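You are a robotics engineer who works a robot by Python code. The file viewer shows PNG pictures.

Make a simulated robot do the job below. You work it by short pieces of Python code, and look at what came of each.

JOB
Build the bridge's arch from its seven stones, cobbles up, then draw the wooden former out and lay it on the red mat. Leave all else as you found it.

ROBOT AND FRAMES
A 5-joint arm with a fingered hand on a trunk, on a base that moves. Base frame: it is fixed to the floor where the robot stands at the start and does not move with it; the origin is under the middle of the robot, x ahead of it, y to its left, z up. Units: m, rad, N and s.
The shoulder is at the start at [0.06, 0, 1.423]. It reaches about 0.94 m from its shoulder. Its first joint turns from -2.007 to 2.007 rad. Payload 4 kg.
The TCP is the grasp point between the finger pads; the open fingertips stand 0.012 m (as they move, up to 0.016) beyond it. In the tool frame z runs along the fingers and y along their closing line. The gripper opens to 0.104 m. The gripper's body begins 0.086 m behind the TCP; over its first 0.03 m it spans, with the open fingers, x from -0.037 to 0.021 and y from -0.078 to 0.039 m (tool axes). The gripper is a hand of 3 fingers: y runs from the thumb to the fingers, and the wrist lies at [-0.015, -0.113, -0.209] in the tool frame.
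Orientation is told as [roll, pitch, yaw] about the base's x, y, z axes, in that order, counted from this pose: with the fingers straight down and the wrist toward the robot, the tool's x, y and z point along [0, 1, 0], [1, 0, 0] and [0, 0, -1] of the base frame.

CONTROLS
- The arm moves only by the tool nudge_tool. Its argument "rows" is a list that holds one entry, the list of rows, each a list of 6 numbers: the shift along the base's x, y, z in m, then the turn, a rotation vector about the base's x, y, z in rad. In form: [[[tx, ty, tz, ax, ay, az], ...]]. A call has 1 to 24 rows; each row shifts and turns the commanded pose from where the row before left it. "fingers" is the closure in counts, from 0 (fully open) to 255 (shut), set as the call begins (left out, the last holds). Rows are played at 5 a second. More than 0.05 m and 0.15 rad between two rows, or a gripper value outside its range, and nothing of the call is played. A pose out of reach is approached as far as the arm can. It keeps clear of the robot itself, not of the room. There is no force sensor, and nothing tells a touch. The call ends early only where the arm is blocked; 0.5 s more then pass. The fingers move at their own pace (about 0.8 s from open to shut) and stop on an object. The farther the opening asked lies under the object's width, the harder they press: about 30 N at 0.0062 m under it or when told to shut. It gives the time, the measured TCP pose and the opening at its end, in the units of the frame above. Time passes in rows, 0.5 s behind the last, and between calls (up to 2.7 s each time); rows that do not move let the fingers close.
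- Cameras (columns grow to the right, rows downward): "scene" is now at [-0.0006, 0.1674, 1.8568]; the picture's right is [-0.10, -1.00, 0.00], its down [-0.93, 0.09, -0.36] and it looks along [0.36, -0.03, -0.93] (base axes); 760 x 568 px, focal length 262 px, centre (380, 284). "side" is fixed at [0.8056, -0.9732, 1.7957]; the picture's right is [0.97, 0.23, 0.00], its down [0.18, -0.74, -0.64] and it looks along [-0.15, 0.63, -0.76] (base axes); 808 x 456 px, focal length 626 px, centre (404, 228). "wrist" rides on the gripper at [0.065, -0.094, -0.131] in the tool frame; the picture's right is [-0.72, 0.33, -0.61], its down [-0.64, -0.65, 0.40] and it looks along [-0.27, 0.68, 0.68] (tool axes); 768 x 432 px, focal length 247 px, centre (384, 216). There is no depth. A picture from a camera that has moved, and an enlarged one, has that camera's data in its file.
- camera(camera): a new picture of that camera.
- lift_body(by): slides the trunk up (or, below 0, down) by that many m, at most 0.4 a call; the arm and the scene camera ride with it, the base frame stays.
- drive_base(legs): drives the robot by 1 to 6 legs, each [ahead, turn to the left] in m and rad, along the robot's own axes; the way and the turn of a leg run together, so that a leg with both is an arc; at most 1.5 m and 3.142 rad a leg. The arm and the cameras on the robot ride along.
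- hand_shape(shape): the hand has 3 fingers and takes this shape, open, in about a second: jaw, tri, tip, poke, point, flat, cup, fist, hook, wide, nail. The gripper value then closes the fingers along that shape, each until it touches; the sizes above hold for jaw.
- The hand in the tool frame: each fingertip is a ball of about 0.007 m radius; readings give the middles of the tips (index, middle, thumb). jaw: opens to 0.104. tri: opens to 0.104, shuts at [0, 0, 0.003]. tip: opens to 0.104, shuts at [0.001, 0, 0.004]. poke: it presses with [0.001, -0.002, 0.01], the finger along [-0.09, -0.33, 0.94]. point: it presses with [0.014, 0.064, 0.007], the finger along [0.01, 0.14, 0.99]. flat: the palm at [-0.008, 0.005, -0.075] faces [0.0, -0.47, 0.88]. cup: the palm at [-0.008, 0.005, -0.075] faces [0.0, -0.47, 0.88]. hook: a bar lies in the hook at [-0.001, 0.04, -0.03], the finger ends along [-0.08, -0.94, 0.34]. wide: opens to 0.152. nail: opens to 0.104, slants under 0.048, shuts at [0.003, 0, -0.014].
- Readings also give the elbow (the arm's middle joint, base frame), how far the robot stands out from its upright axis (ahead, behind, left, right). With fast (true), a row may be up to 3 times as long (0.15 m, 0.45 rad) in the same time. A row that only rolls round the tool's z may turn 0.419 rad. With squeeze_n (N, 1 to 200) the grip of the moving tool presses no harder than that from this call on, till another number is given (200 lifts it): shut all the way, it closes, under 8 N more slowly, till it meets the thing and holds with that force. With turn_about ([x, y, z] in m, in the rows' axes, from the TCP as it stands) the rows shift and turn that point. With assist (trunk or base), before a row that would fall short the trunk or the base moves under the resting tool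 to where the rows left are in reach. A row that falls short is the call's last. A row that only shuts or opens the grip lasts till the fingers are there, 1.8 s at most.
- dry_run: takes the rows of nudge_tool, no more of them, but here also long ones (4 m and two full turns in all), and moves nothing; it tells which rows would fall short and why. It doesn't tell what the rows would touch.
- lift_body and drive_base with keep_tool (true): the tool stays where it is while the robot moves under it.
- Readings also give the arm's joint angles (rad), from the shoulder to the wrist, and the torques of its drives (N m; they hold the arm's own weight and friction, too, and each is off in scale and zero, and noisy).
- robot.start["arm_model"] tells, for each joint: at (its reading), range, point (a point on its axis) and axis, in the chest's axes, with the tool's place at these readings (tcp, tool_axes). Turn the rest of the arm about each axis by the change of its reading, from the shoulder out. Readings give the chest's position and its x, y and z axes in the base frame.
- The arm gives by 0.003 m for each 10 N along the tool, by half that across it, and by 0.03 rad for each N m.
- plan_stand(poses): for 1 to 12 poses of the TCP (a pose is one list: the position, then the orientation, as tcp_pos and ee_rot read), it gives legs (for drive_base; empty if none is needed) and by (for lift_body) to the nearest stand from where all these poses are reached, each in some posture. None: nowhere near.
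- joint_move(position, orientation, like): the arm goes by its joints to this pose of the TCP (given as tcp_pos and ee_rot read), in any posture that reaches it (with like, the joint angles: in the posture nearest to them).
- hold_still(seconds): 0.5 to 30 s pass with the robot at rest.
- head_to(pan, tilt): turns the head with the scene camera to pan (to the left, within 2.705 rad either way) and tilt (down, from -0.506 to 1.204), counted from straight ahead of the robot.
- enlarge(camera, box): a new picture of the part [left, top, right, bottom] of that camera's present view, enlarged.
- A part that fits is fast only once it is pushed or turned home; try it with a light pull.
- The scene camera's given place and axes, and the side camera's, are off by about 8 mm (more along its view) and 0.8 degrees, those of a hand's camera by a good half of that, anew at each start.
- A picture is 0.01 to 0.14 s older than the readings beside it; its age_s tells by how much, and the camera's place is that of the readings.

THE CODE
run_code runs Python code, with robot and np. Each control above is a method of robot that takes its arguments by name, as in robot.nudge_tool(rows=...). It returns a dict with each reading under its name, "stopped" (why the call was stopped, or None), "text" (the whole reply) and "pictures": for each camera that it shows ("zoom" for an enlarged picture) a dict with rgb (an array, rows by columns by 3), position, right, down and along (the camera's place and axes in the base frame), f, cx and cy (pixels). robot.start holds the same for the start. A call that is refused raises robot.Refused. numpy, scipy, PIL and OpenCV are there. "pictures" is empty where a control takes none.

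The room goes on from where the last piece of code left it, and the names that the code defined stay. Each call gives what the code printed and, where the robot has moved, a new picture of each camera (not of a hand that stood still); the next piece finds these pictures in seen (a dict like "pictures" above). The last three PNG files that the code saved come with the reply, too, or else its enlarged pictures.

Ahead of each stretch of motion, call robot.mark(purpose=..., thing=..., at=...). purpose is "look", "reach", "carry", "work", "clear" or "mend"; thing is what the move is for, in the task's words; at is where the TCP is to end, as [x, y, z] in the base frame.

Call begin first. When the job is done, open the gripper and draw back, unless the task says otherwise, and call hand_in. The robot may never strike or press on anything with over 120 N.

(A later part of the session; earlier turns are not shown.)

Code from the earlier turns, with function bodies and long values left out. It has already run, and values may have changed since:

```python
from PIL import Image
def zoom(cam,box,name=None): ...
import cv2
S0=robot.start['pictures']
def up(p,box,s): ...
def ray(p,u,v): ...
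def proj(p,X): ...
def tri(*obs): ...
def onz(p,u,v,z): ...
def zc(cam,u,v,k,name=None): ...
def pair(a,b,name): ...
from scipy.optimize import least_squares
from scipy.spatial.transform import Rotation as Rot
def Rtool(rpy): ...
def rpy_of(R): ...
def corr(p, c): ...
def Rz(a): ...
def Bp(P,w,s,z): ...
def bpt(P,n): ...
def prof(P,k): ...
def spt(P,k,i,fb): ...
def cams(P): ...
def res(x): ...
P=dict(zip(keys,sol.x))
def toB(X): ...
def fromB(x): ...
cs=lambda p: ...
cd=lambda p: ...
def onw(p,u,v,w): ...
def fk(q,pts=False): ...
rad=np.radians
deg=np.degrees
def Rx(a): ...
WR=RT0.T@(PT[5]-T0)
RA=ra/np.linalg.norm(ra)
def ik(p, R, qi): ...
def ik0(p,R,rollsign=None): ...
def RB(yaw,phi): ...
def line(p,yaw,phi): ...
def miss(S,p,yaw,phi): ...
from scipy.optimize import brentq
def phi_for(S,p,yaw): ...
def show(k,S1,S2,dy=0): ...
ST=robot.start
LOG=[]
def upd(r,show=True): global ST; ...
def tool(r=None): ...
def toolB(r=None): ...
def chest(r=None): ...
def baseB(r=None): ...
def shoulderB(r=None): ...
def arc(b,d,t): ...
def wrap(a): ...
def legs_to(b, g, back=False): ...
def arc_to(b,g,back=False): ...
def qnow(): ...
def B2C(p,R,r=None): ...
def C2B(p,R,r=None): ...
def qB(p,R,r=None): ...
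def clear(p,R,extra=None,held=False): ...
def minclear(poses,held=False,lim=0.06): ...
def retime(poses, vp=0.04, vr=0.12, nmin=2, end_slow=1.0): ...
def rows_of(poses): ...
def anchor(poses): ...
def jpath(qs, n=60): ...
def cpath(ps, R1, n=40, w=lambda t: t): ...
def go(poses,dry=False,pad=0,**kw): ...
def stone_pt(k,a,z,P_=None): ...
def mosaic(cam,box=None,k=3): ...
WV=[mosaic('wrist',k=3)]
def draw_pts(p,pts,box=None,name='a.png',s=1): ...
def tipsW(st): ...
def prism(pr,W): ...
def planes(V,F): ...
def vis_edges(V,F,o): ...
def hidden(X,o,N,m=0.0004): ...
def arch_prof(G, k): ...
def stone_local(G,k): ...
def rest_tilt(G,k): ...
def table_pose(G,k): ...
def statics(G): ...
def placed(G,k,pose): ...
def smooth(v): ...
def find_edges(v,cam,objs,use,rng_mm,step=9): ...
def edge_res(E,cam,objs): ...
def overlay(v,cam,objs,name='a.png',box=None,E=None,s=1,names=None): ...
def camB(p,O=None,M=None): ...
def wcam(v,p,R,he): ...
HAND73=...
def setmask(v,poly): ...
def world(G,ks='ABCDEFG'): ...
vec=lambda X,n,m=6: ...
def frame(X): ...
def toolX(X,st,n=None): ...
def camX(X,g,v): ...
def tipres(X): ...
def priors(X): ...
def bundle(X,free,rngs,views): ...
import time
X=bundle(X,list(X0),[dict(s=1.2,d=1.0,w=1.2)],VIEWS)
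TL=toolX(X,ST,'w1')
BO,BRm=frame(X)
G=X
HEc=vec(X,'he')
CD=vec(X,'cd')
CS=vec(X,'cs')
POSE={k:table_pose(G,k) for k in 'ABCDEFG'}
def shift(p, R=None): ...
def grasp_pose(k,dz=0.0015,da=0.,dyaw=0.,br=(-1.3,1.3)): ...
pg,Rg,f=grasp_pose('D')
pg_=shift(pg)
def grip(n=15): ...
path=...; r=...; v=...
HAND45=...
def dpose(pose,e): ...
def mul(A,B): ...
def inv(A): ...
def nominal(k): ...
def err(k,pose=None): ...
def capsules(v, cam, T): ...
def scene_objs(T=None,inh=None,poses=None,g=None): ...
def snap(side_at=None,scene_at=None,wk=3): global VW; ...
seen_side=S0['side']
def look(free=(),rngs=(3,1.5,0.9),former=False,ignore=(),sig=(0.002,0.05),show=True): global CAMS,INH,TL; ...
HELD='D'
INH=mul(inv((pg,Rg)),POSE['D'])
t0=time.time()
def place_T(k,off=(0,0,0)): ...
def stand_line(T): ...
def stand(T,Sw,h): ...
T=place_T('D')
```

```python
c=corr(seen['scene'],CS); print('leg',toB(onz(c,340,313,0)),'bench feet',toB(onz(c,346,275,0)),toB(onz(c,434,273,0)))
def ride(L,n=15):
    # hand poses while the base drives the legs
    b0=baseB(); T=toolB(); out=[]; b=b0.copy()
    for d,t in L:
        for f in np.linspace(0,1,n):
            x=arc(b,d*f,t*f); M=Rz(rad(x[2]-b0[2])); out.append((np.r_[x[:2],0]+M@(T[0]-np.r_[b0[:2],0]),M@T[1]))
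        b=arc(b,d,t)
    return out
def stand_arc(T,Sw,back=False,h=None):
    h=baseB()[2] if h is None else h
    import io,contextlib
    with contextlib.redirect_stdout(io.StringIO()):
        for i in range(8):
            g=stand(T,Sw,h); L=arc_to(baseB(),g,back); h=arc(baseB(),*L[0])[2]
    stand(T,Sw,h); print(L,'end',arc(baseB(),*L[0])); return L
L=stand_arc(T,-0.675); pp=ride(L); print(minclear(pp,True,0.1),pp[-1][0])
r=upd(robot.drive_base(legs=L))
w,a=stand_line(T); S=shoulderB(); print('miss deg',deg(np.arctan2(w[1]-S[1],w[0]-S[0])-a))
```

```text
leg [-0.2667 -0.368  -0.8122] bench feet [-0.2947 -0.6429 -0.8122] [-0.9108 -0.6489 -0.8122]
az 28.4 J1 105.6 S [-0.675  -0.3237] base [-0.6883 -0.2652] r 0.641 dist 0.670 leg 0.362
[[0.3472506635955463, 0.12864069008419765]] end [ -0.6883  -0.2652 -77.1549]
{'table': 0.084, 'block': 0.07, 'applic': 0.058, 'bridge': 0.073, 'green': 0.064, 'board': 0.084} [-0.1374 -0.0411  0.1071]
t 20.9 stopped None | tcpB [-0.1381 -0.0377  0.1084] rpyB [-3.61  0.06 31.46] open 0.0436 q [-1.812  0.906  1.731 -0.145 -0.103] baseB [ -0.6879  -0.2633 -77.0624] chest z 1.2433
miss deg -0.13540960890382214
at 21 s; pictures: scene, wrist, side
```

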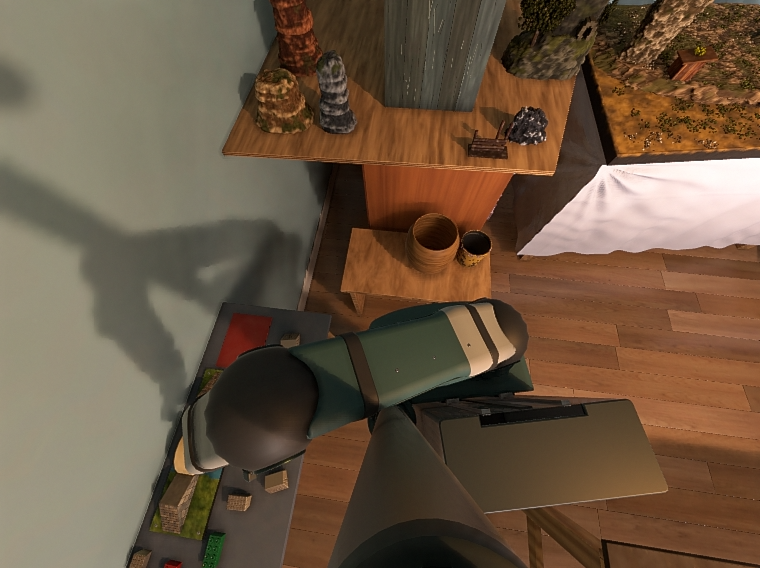

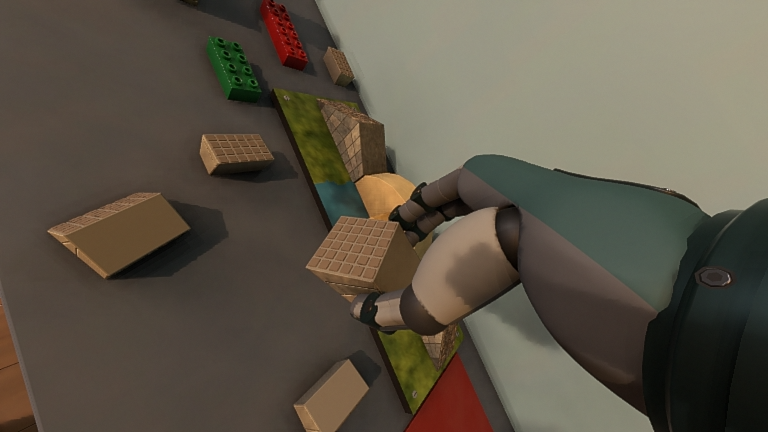

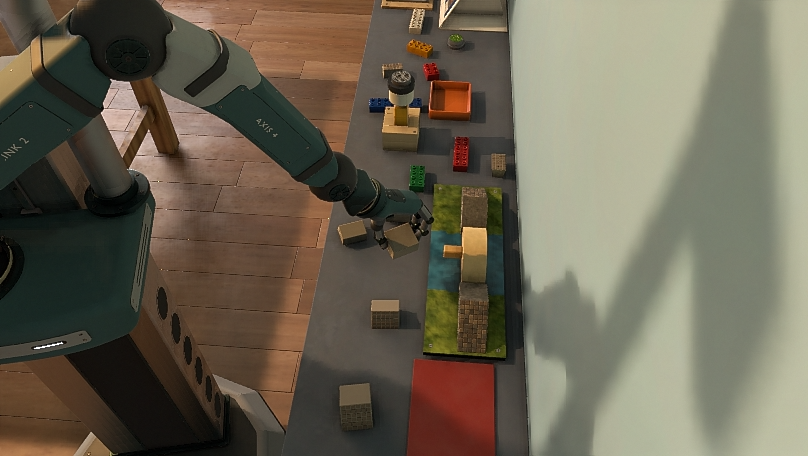

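```python
def edge_pts(V,F,n=7):
    E={tuple(sorted((f[i],f[(i+1)%len(f)]))) for f in F for i in range(len(f))}
    return np.concatenate([np.linspace(V[i],V[j],n) for i,j in E])
def sdist(Xp,N): return (Xp@N[:,:3].T-N[:,3]).max(1)
FP=lambda: np.array([[*t,0.007] for t in ST['fingertips']]+[[0.009,ST['fingertips'][0][1]+0.014,-0.016,0.009],[-0.013,ST['fingertips'][1][1]+0.014,-0.016,0.009],[0,ST['fingertips'][2][1]-0.006,-0.018,0.009]])
def gaps(poses,lim=0.02):
    ob=scene_objs(); o={}; PL={n:planes(*v) for n,v in ob.items() if n!=HELD}; EP={n:edge_pts(*v) for n,v in ob.items() if n!=HELD}; fp=FP()
    for T in poses:
        Xf=T[0]+fp[:,:3]@T[1].T
        if HELD: S_=placed(G,HELD,mul(T,INH)); Xs=edge_pts(*S_); Ns=planes(*S_)
        for n,N in PL.items():
            if HELD: o[n]=min(o.get(n,9),sdist(Xs,N).min(),sdist(EP[n],Ns).min())
            o['f_'+n]=min(o.get('f_'+n,9),(sdist(Xf,N)-fp[:,3]).min())
    return {n:round(float(v)*1000,1) for n,v in o.items() if v<lim}
T=place_T('D',(0,0.002,0.016))
path=cpath([[-0.06,0.05,0.135],[0.002,0.085,0.14],T[0]],T[1],w=lambda t:min(1,t/0.85)); print(cpath.er,cpath.q,minclear(path,False),gaps(path))
W_=retime(path,0.035,0.11,end_slow=1.5); d=robot.dry_run(rows=[rows_of(W_)])['text']; print(len(W_),d)
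if d.startswith('every'):
    go(W_); snap(side_at=toolB()[0]); look(former=True)
```

```text
0.00011765204064577808 [-1.8416  1.4153  0.8356  0.1335  0.6383] {'wall': 0.022, 'bridge': 0.004, 'board': 0.051} {'abL': 13.4, 'former': 10.9}
12 every row is in reach
fingertips at the last pose, as now bent (base frame): [[0.782, -0.135, 0.879], [0.785, -0.15, 0.872], [0.725, -0.15, 0.878]]
t 23.6 stopped None | tcpB [0.0019 0.0838 0.0674] rpyB [24.18 -0.17 -0.17] open 0.0431 q [-1.841  1.417  0.831  0.136  0.641] baseB [ -0.6879  -0.2635 -77.0624] chest z 1.2433
fit {'B': (126, 0.7), 'D': (118, 0.4), 'abL': (78, 0.5), 'abR': (19, 1.2), 'board': (39, 0.4), 'former': (163, 0.7)} tool-read mm [-0.1  0.3  0.4] [-0.03 -0.13  0.03]
in hand change mm [0.1 0.2 0.3] deg [ 1.  -1.1  1.2] | now mm(w,s,z) [-0.2  3.5 15.3] deg(tilt,pitch,yaw) [-1.1  1.3 -0.8]
former w,s mm, yaw 0.7 -0.2 -0.19
at 24 s; pictures: scene, wrist, side, a.png
```

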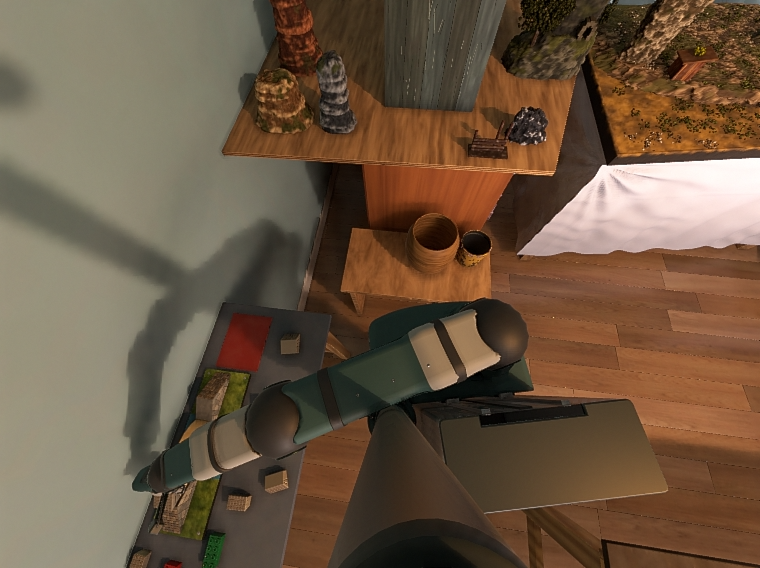

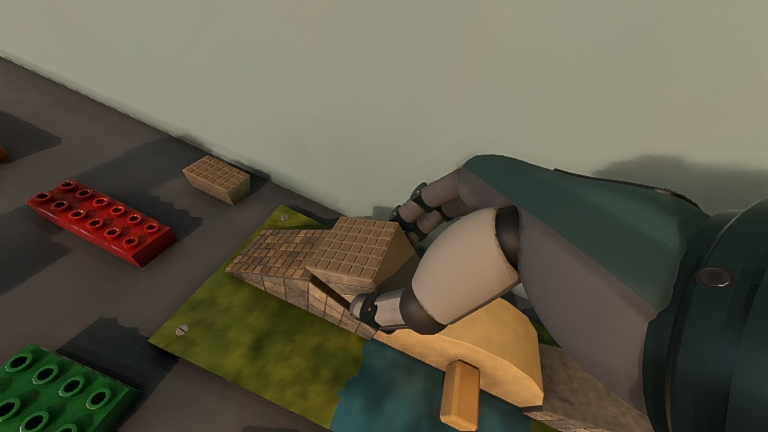

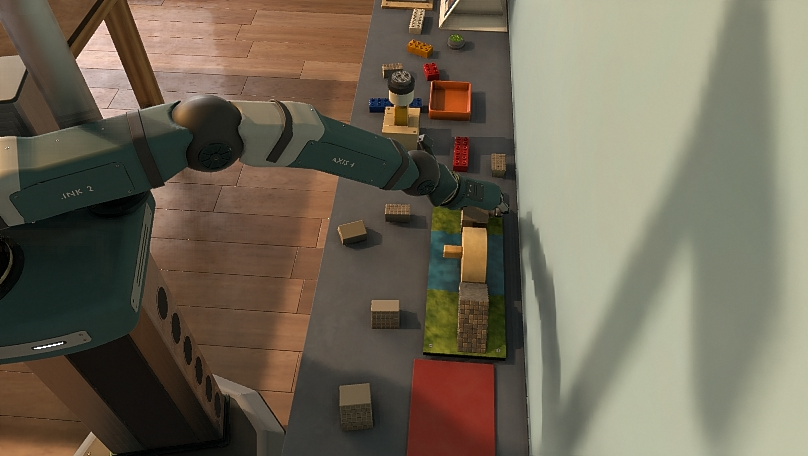

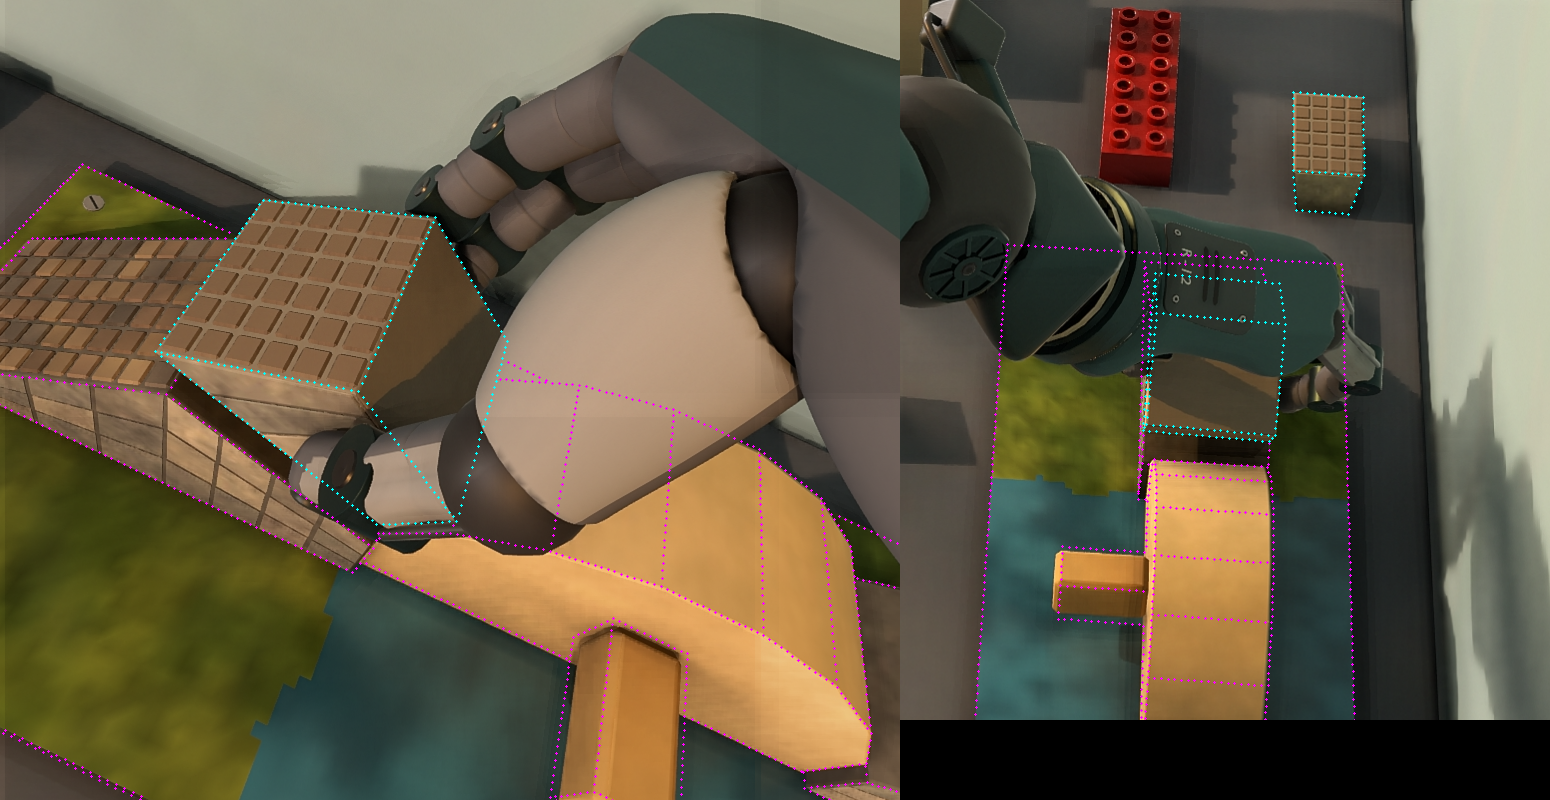

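```python
INH_prev=mul(inv((pg,Rg)),table_pose(G,'D'))
print(deg(Rot.from_matrix(INH[1]@INH_prev[1].T).as_rotvec()))
def descend(k,off,via=None,vp=0.006,rot=True):
    T=place_T(k,off); p,R=shift(*T)
    if not rot:
        R=toolB()[1]; p=toolB()[0]+(nominal(k)[0]+np.array(off)-POSE[k][0])
    path=cpath(([p+np.array(via)] if via is not None else [])+[p],R,n=12)
    print('move mm',((p-toolB()[0])*1000).round(1),'rot',deg(Rot.from_matrix(path[-1][1]@path[0][1].T).as_rotvec()).round(2),'residual',round(deg(cpath.er),2))
    return go(retime(path,vp,0.05,end_slow=1.5))
G['fw']=0.0003
robot.mark(purpose='carry',thing='left springer stone',at=fromB(place_T('D')[0]).round(3).tolist())
r=descend('D',(0,0.0005,0.0),rot=False); print(r['joint torques'],LOG[-2]['joint torques'])
snap(side_at=toolB()[0]); look(former=True,rngs=(1.5,0.9))
```

```text
[ 1.1592 -2.0367  1.2568]
move mm [  0.2  -3.  -15.3] rot [0.03 0.02 0.03] residual 0.05
t 25.0 stopped None | tcpB [0.0034 0.0793 0.0529] rpyB [24.12 -0.17 -0.29] open 0.0431 q [-1.838  1.454  0.805  0.127  0.639] baseB [ -0.688   -0.2637 -77.0624] chest z 1.2434
[-1.2, -24.28, -0.38, -7.89, 0.13, -0.99, 0.02] [-0.56, -25.41, -0.38, -8.34, 0.11, -1.05, -0.02]
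fit {'B': (128, 0.5), 'D': (100, 0.6), 'abL': (91, 0.9), 'abR': (31, 1.8), 'board': (38, 0.7), 'former': (179, 0.7)} tool-read mm [-1.2  1.3 -0.3] [ 0.16 -0.09  0.11]
in hand change mm [-0.   0.3  0.7] deg [-2.1  0.8  0.2] | now mm(w,s,z) [ 0.5  0.3 -0.5] deg(tilt,pitch,yaw) [-0.1 -0.5 -1.9]
former w,s mm, yaw 0.7 0.2 -0.14
at 25 s; pictures: scene, wrist, side, a.png
```

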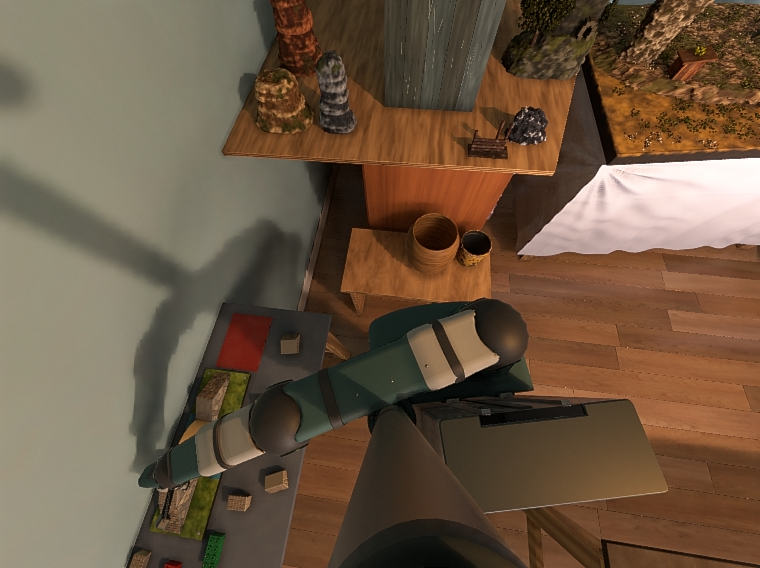

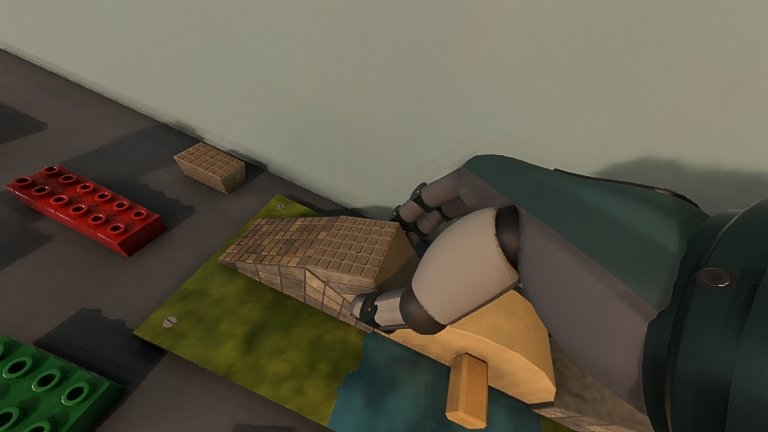

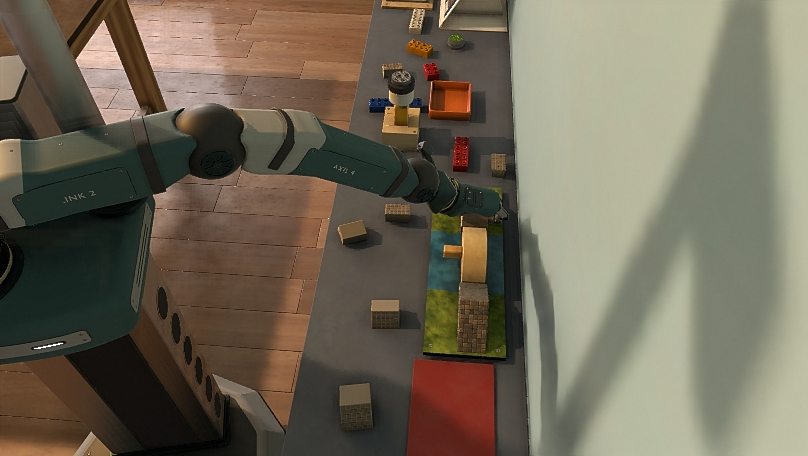

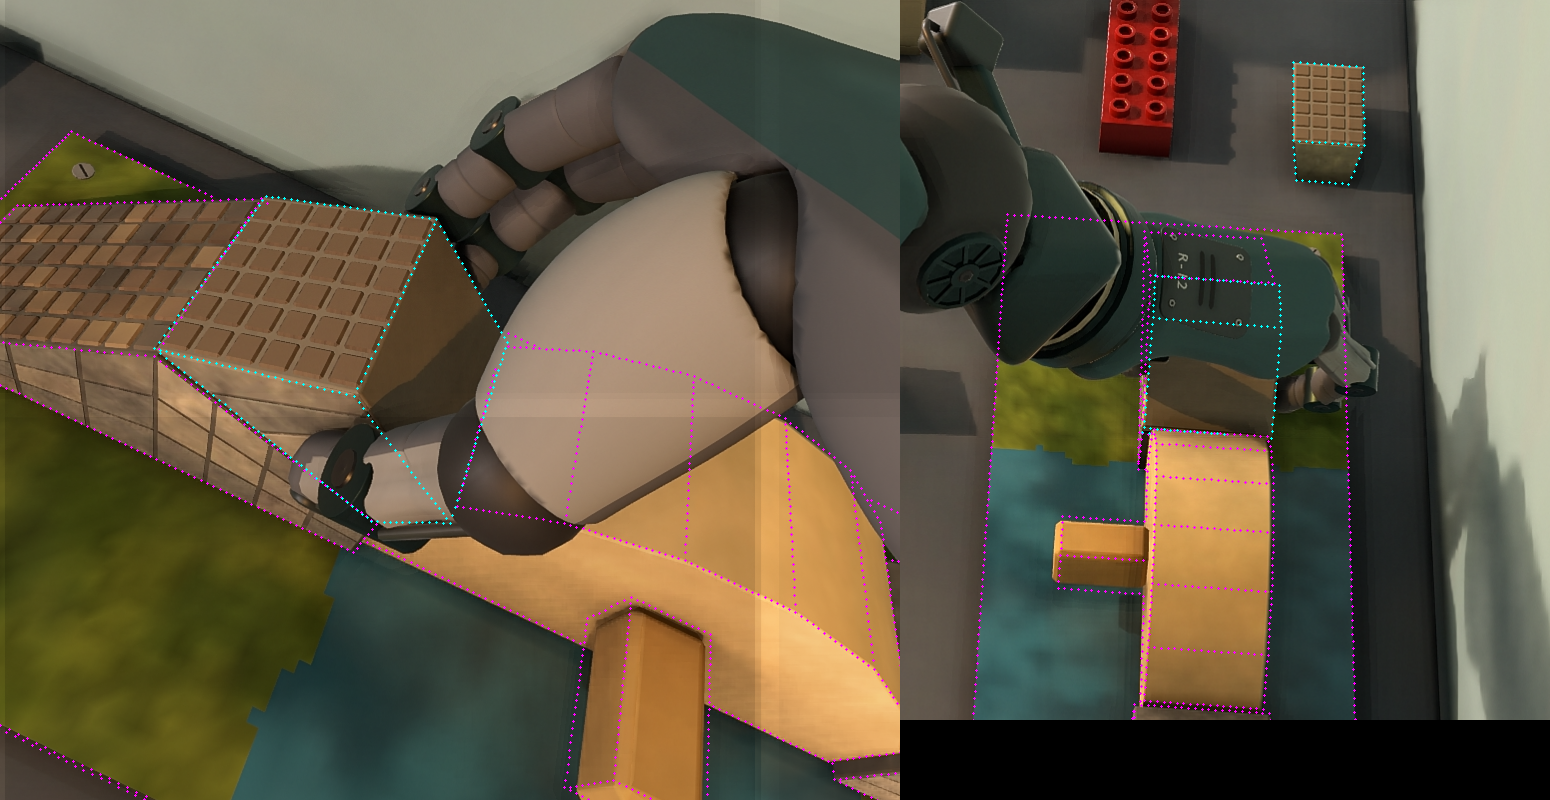

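```python
def release(k,ps,name,fing=92,R1=None):
    global HELD
    HELD=None; p,R=toolB(); path=cpath([p+np.array(x) for x in ps],R if R1 is None else R1,w=lambda t:max(0,(t-0.35)/0.65))
    robot.mark(purpose='clear',thing=name,at=fromB(path[-1][0]).round(3).tolist())
    rows=[[0.]*6]+rows_of(retime(path,0.03,0.1))
    return upd(robot.nudge_tool(rows=[rows],fingers=fing))
POSE['D']=nominal('D')
r=release('D',[[0,-0.004,0.045],[-0.012,-0.018,0.07]],'left springer stone'); print(r['fingertips'])
snap(side_at=[0,0.06,0.05]); look(free=['D'],former=True,rngs=(1.5,0.9))
```

```text
t 27.3 stopped None | tcpB [-0.0096  0.0617  0.1222] rpyB [23.66 -0.4  -0.34] open 0.0673 q [-1.826  1.21   1.094  0.082  0.625] baseB [ -0.688   -0.2636 -77.0624] chest z 1.2433
[[0.0055, 0.0398, 0.0039], [-0.0106, 0.0396, 0.0032], [0.0, -0.0407, 0.0032]]
fit {'B': (99, 0.5), 'D': (165, 0.4), 'abL': (113, 0.8), 'abR': (110, 1.0), 'board': (54, 0.5), 'former': (170, 1.0)} tool-read mm [-1.1  0.8 -0.4] [ 0.04 -0.02 -0.02]
D mm(w,s,z) [ 0.2  0.3 -0.1] deg(tilt,pitch,yaw) [ 0.6 -0.8 -0.9]
former w,s mm, yaw 0.2 -0.1 0.21
at 27 s; pictures: scene, wrist, side, a.png
```

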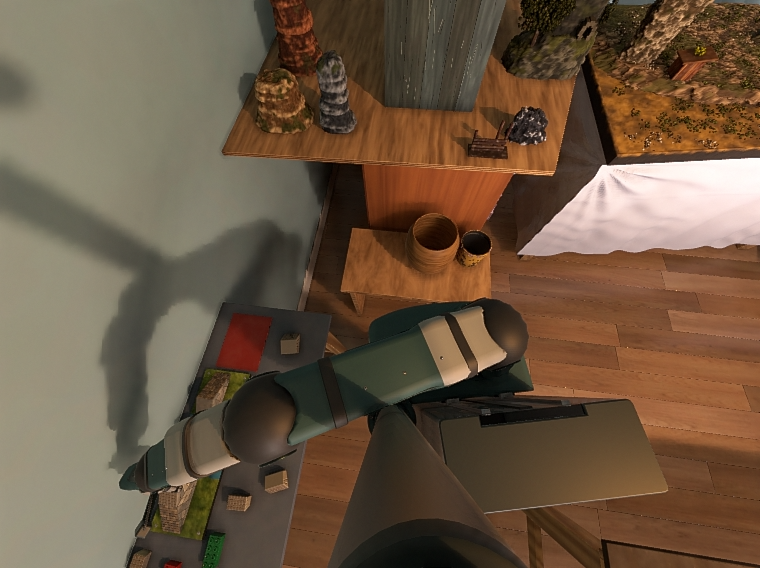

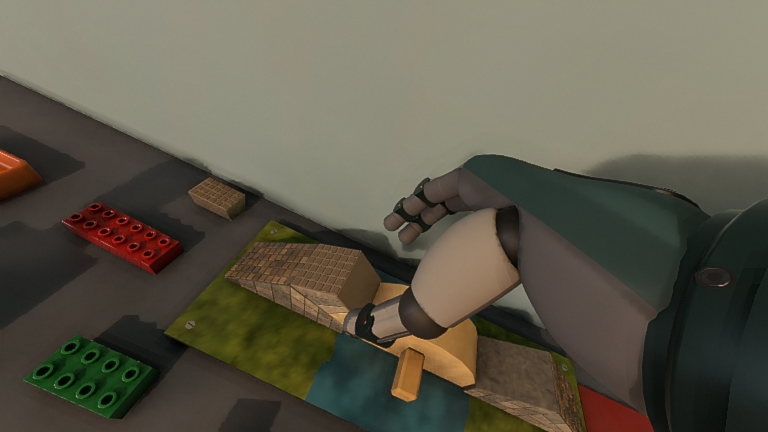

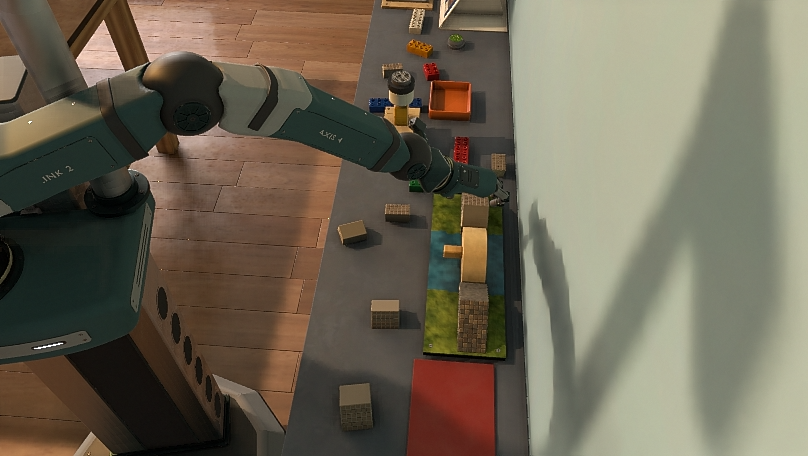

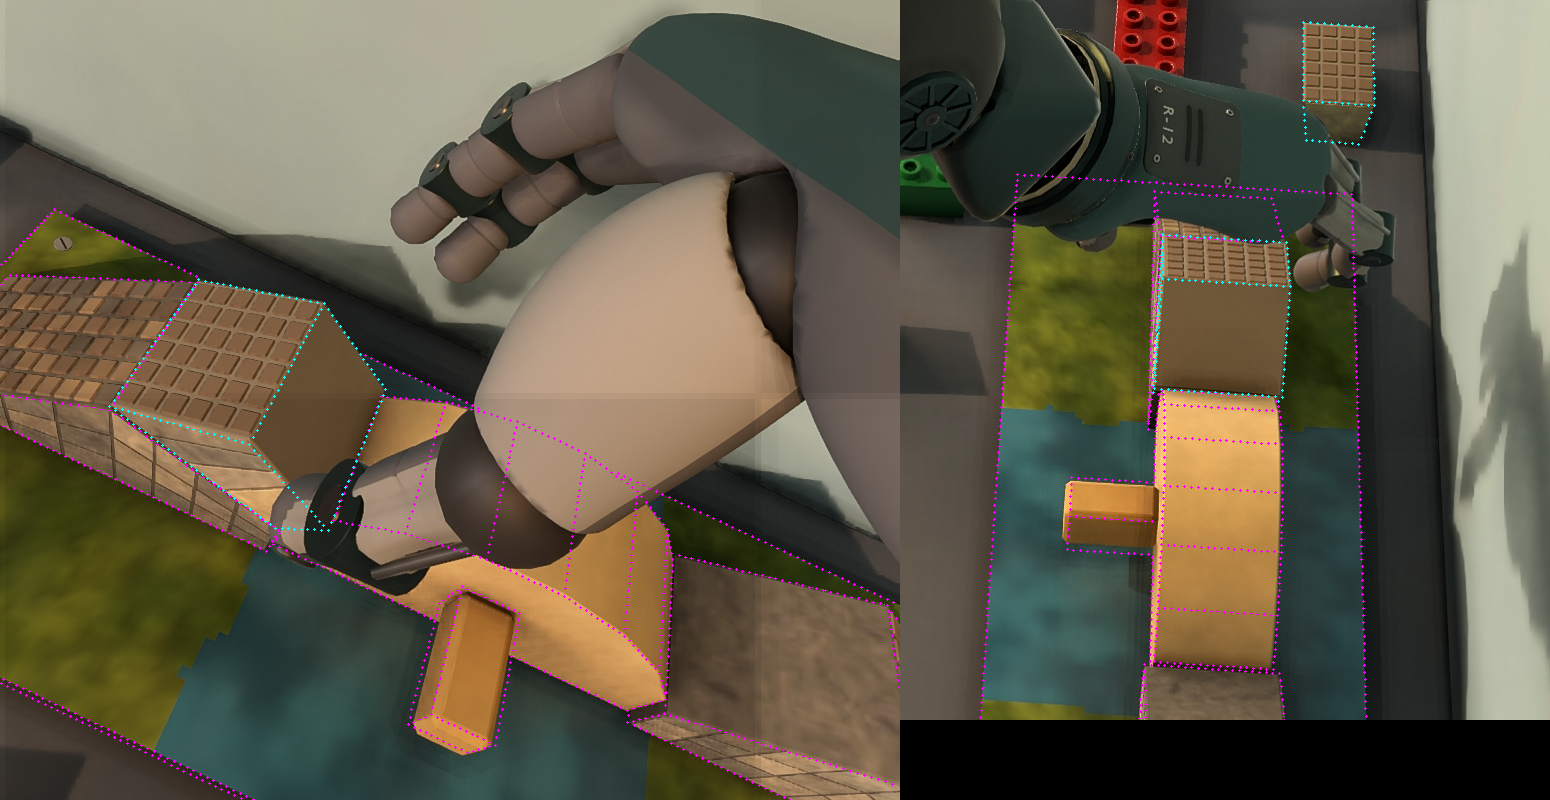

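```python
def reach(k,name,mid,up=(0.13,0.06),fing=80,adir=None,dry=False,**kw):
    global pg,Rg
    pg,Rg,f=grasp_pose(k,**kw); a=np.array([0,0,1.]) if adir is None else adir(Rg)
    path=cpath(list(mid)+[pg+a*u for u in up]+[pg],Rg,n=60,w=lambda t:min(1,t/0.8))
    print('phi %.1f'%deg(f),pg,'q',cpath.q,'res',round(deg(cpath.er),2),minclear(path),gaps(path))
    W_=retime(path,0.042,0.12,end_slow=1.8); d=robot.dry_run(rows=[rows_of(W_)[:24]])['text']; print(len(W_),d.split('fingertips')[0])
    if d.startswith('every') and not dry:
        robot.mark(purpose='reach',thing=name,at=fromB(pg).round(3).tolist())
        go(W_,fingers=fing); snap(side_at=pg); look(rngs=(2.5,1.2)); print('tool - target mm',((TL[0]-pg)*1000).round(1))
reach('G','right springer stone',[[-0.08,-0.06,0.15]],fing=92)
```

```text
phi -7.4 [-0.1898 -0.3076  0.0081] q [-1.3598  1.0446  2.0357 -0.5956 -0.2117] res 0.0 {'table': 0.006, 'wall': 0.034, 'bridge': 0.041} {'f_G': 6.7}
16 every row is in reach

t 30.8 stopped None | tcpB [-0.1893 -0.3075  0.0082] rpyB [-7.28  0.11 10.37] open 0.0673 q [-1.36   1.04   2.037 -0.59  -0.209] baseB [ -0.6881  -0.2637 -77.0624] chest z 1.2433
fit {'F': (88, 0.8), 'G': (135, 0.7), 'abR': (44, 0.5), 'board': (38, 0.5)} tool-read mm [-1.9  1.6  0.2] [-0.04  0.    0.09]
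tool - target mm [-1.3  1.6  0.2]
at 31 s; pictures: scene, wrist, side, a.png
```

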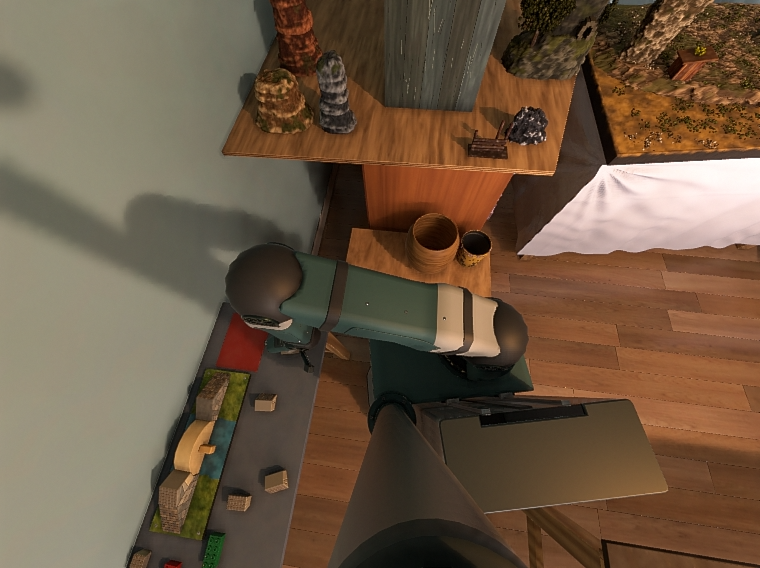

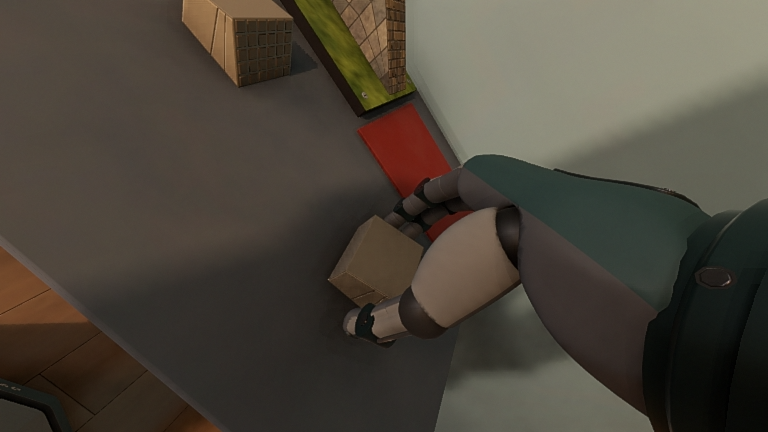

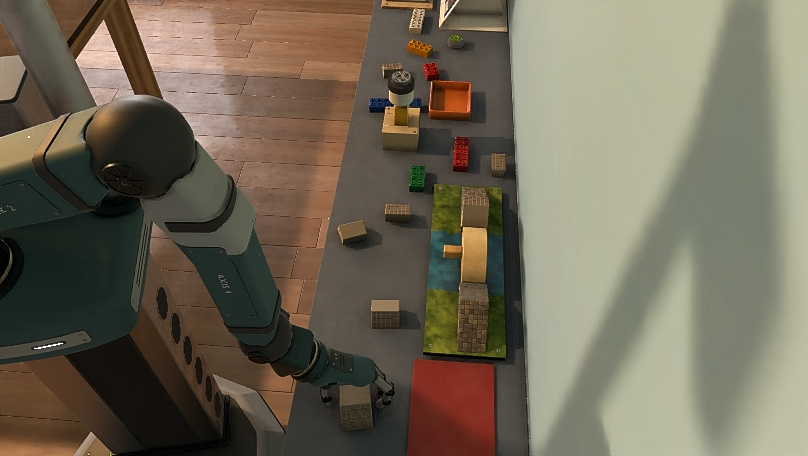

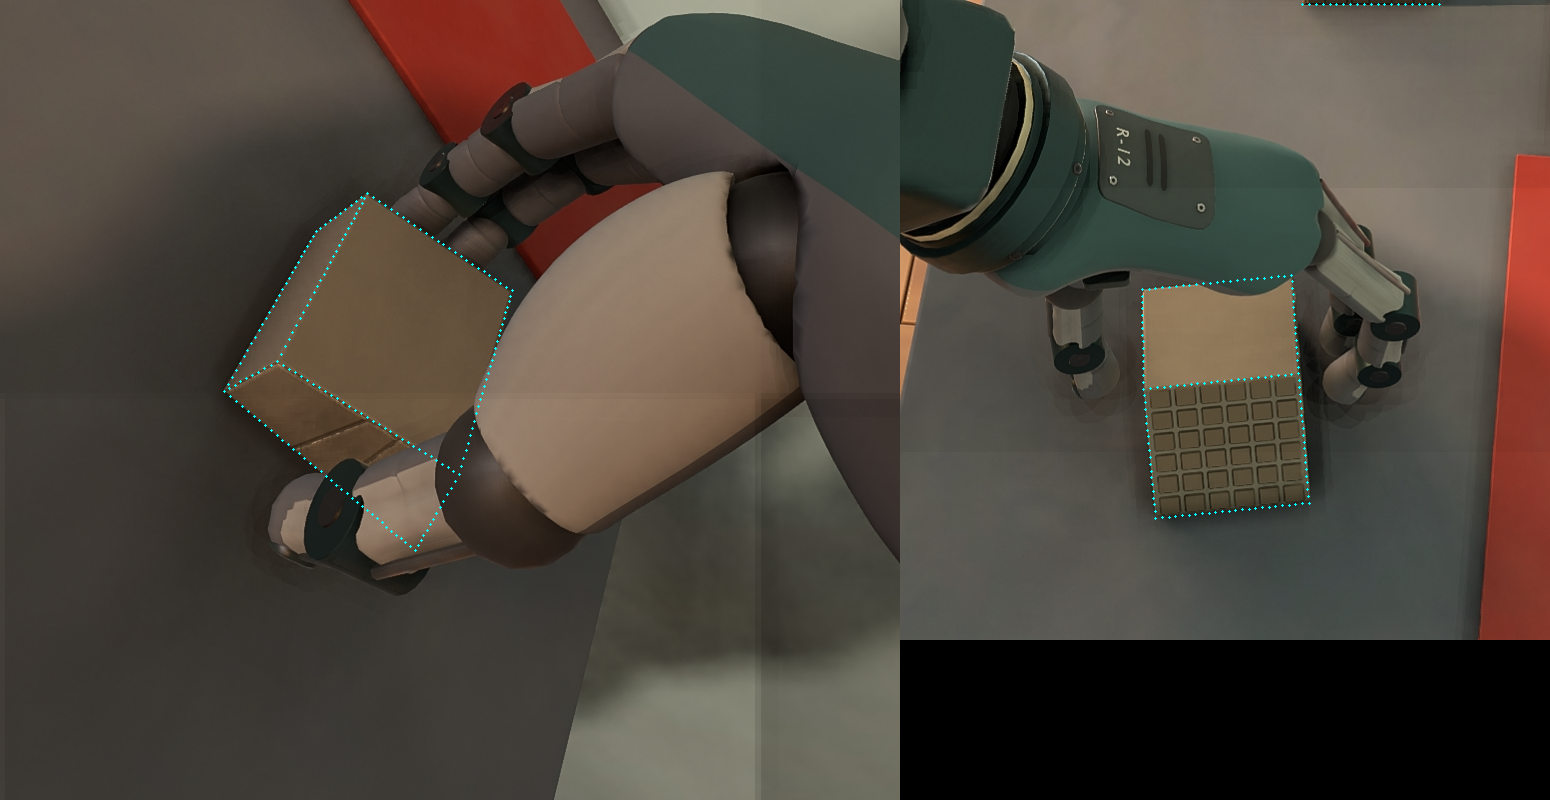

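```python
def take(k,name,ps,R1=None,n=15,rngs=(2.5,1.2,0.9),dest=None):
    global HELD,INH
    r=grip(n)
    if not 0.042<r['opening']<0.052: print('GRIP?'); return False
    HELD=k; INH=mul(inv(TL),POSE[k]); INH=(np.array([INH[0][0],-0.0008,INH[0][2]]),INH[1])
    robot.mark(purpose='carry',thing=name,at=fromB(place_T(k)[0]).round(3).tolist())
    p,R=toolB(); path=cpath([p+np.array(x) for x in ps],R if R1 is None else R1,w=lambda t:max(0,(t-0.25)/0.75)); print(minclear(path))
    r=go(retime(path,0.035,0.11)); snap(side_at=toolB()[0]); look(rngs=rngs)
    T=place_T(k); print('place',T[0],deg(rpy_of(T[1]))); return True
take('G','right springer stone',[[0,0,0.06],[0.04,0,0.10]])
T=place_T('G'); L=stand_arc(T,-0.60,back=True); pp=ride(L); print(minclear(pp,True,0.1),pp[-1][0])
```

```text
t 32.4 stopped None | tcpB [-0.1889 -0.3073  0.0078] rpyB [-7.28  0.11 10.43] open 0.044 q [-1.36   1.042  2.035 -0.59  -0.209] baseB [ -0.688   -0.2637 -77.0624] chest z 1.2433
[[0.0065, 0.0284, 0.0041], [-0.0115, 0.0286, 0.0037], [-0.0001, -0.0306, 0.0026]]
{'table': 0.006}
t 34.1 stopped None | tcpB [-0.1501 -0.3057  0.108 ] rpyB [-7.28  0.23 10.37] open 0.0438 q [-1.358  0.785  2.04  -0.339 -0.211] baseB [ -0.688   -0.2636 -77.0624] chest z 1.2433
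fit {'F': (147, 0.8), 'G': (129, 0.3), 'abR': (101, 0.8), 'board': (37, 0.4), 'former': (32, 1.7)} tool-read mm [ 0.1 -0.4 -0.1] [-0.01 -0.02  0.13]
in hand change mm [-0.1 -1.8 -0.6] deg [-0.   1.   0.3] | now mm(w,s,z) [-152.  -228.3   55.9] deg(tilt,pitch,yaw) [27.6  2.5 10.1]
place [ 0.0026 -0.0763  0.0497] [-34.9607   0.2426   0.1077]
az -37.3 J1 84.6 S [-0.6     0.4037] base [-0.5683  0.4546] r 0.615 dist 0.647 leg 0.825
[[-0.7469882014546092, -0.781773898991041]] end [  -0.5683    0.4546 -121.8548]
{'table': 0.085} [-0.2163  0.0458  0.108 ]
at 34 s; pictures: scene, wrist, side, a.png
```

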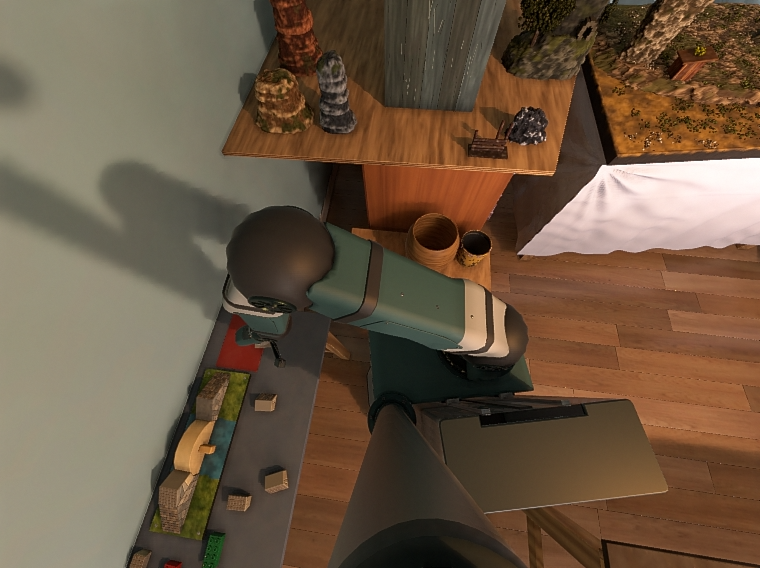

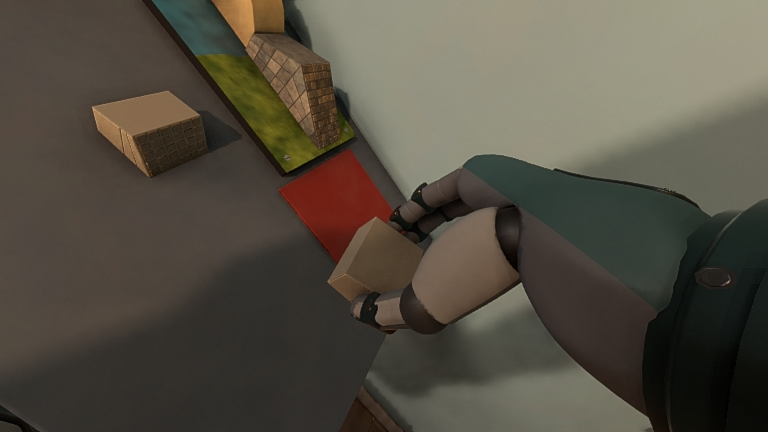

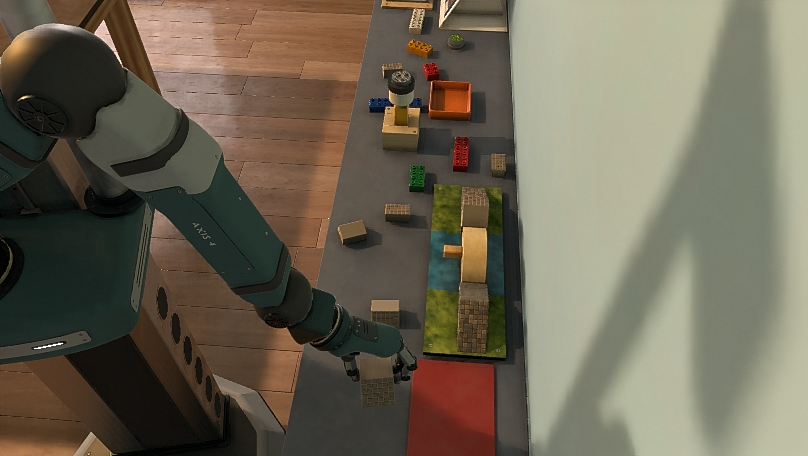

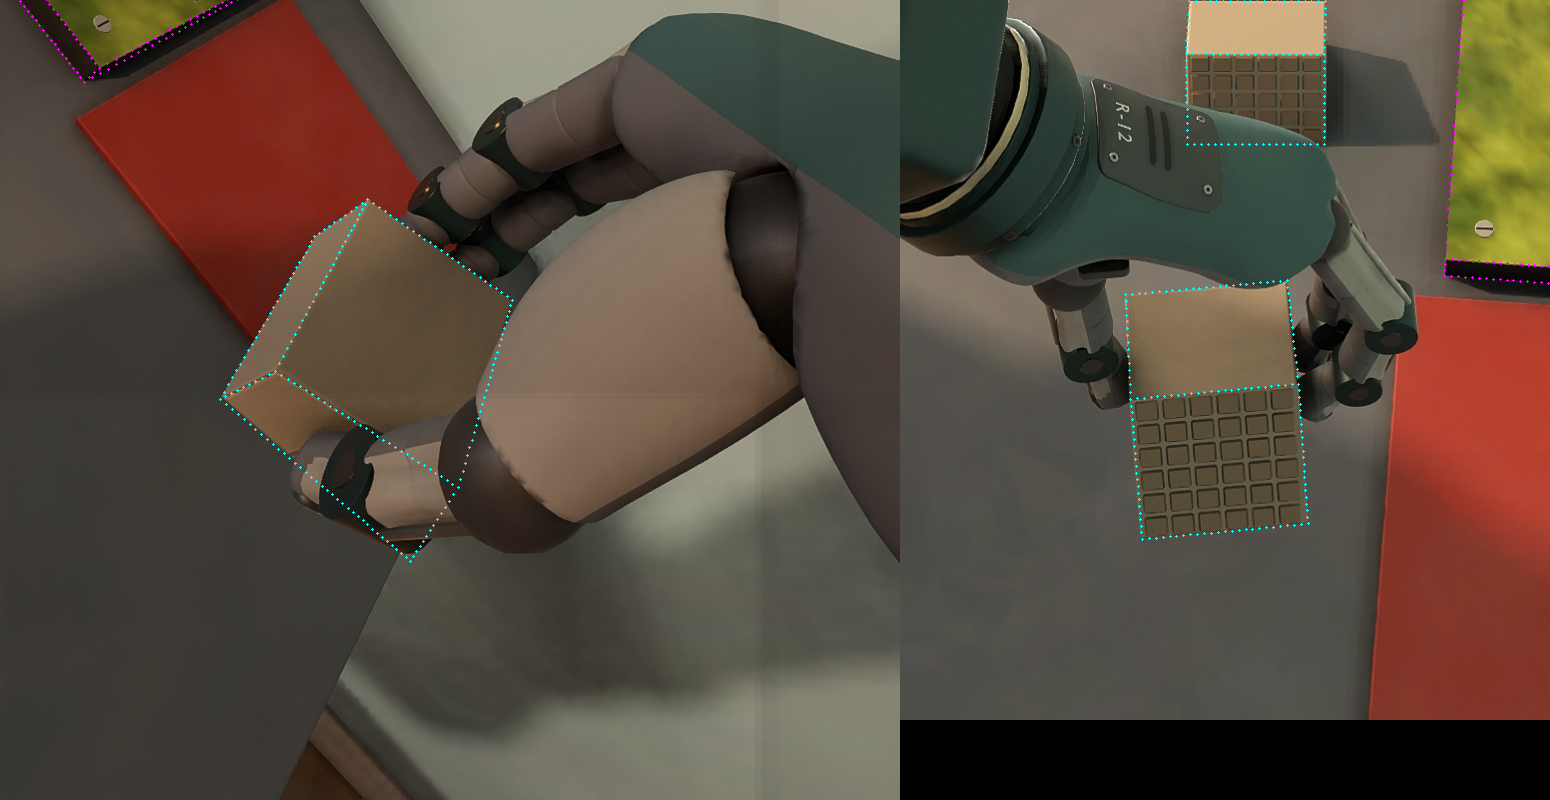

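```python
def drive(L,T=None):
    r=upd(robot.drive_base(legs=L))
    if r['stopped']: print(r['text'])
    if T is not None: w,a=stand_line(T); S=shoulderB(); print('miss deg',round(deg(np.arctan2(w[1]-S[1],w[0]-S[0])-a),2))
    return r
def hover(k,off,mid,up=0.06,dry=False,adir=(0,0,1)):
    T=place_T(k,off)
    path=cpath(list(mid)+[T[0]+up*np.array(adir),T[0]],T[1],n=50,w=lambda t:min(1,t/0.85)); g=gaps(path); print('res',round(deg(cpath.er),2),cpath.q,minclear(path,False),g)
    W_=retime(path,0.038,0.115,end_slow=1.6); d=robot.dry_run(rows=[rows_of(W_)[:24]])['text']; print(len(W_),d.split('fingertips')[0])
    if d.startswith('every') and not dry and min(list(g.values())+[9])>3.5:
        go(W_); snap(side_at=toolB()[0]); look(former=True)
L=stand_arc(T,-0.612,back=True)
robot.mark(purpose='carry',thing='right springer stone',at=fromB(T[0]).round(3).tolist())
r=drive(L,T)
if not r['stopped']: hover('G',(0,-0.002,0.016),[[-0.08,-0.05,0.135]])
```

```text
az -37.3 J1 82.1 S [-0.612   0.4128] base [-0.5825  0.4651] r 0.630 dist 0.662 leg 0.839
[[-0.7532663802698221, -0.7390453588690029]] end [  -0.5825    0.4651 -119.4066]
t 38.4 stopped None | tcpB [-0.2153  0.0698  0.1095] rpyB [ -7.45   0.23 -31.8 ] open 0.0437 q [-1.358  0.787  2.04  -0.34  -0.211] baseB [  -0.5839    0.4644 -119.2597] chest z 1.2436
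miss deg 0.13
res 0.01 [-1.4308  1.4016  0.8878 -0.0019 -0.8635] {'wall': 0.021, 'bridge': 0.003, 'board': 0.05} {'abR': 13.4, 'former': 10.7}
13 every row is in reach

t 41.2 stopped None | tcpB [ 0.0039 -0.0776  0.0653] rpyB [-34.78   0.    -0.06] open 0.043 q [-1.431  1.401  0.887 -0.003 -0.859] baseB [  -0.5839    0.4641 -119.267 ] chest z 1.2436
fit {'D': (39, 0.8), 'G': (132, 0.5), 'abL': (13, 0.0), 'abR': (110, 0.8), 'board': (30, 0.4), 'former': (206, 0.8)} tool-read mm [-1.3 -0.2 -1. ] [-0.14 -0.26  0.  ]
in hand change mm [-0.2  0.8  0.6] deg [ 0.3  0.4 -0.5] | now mm(w,s,z) [ 0.8 -2.  14.1] deg(tilt,pitch,yaw) [0.5 0.  0.1]
former w,s mm, yaw 0.4 -0.6 0.01
at 41 s; pictures: scene, wrist, side, a.png
```

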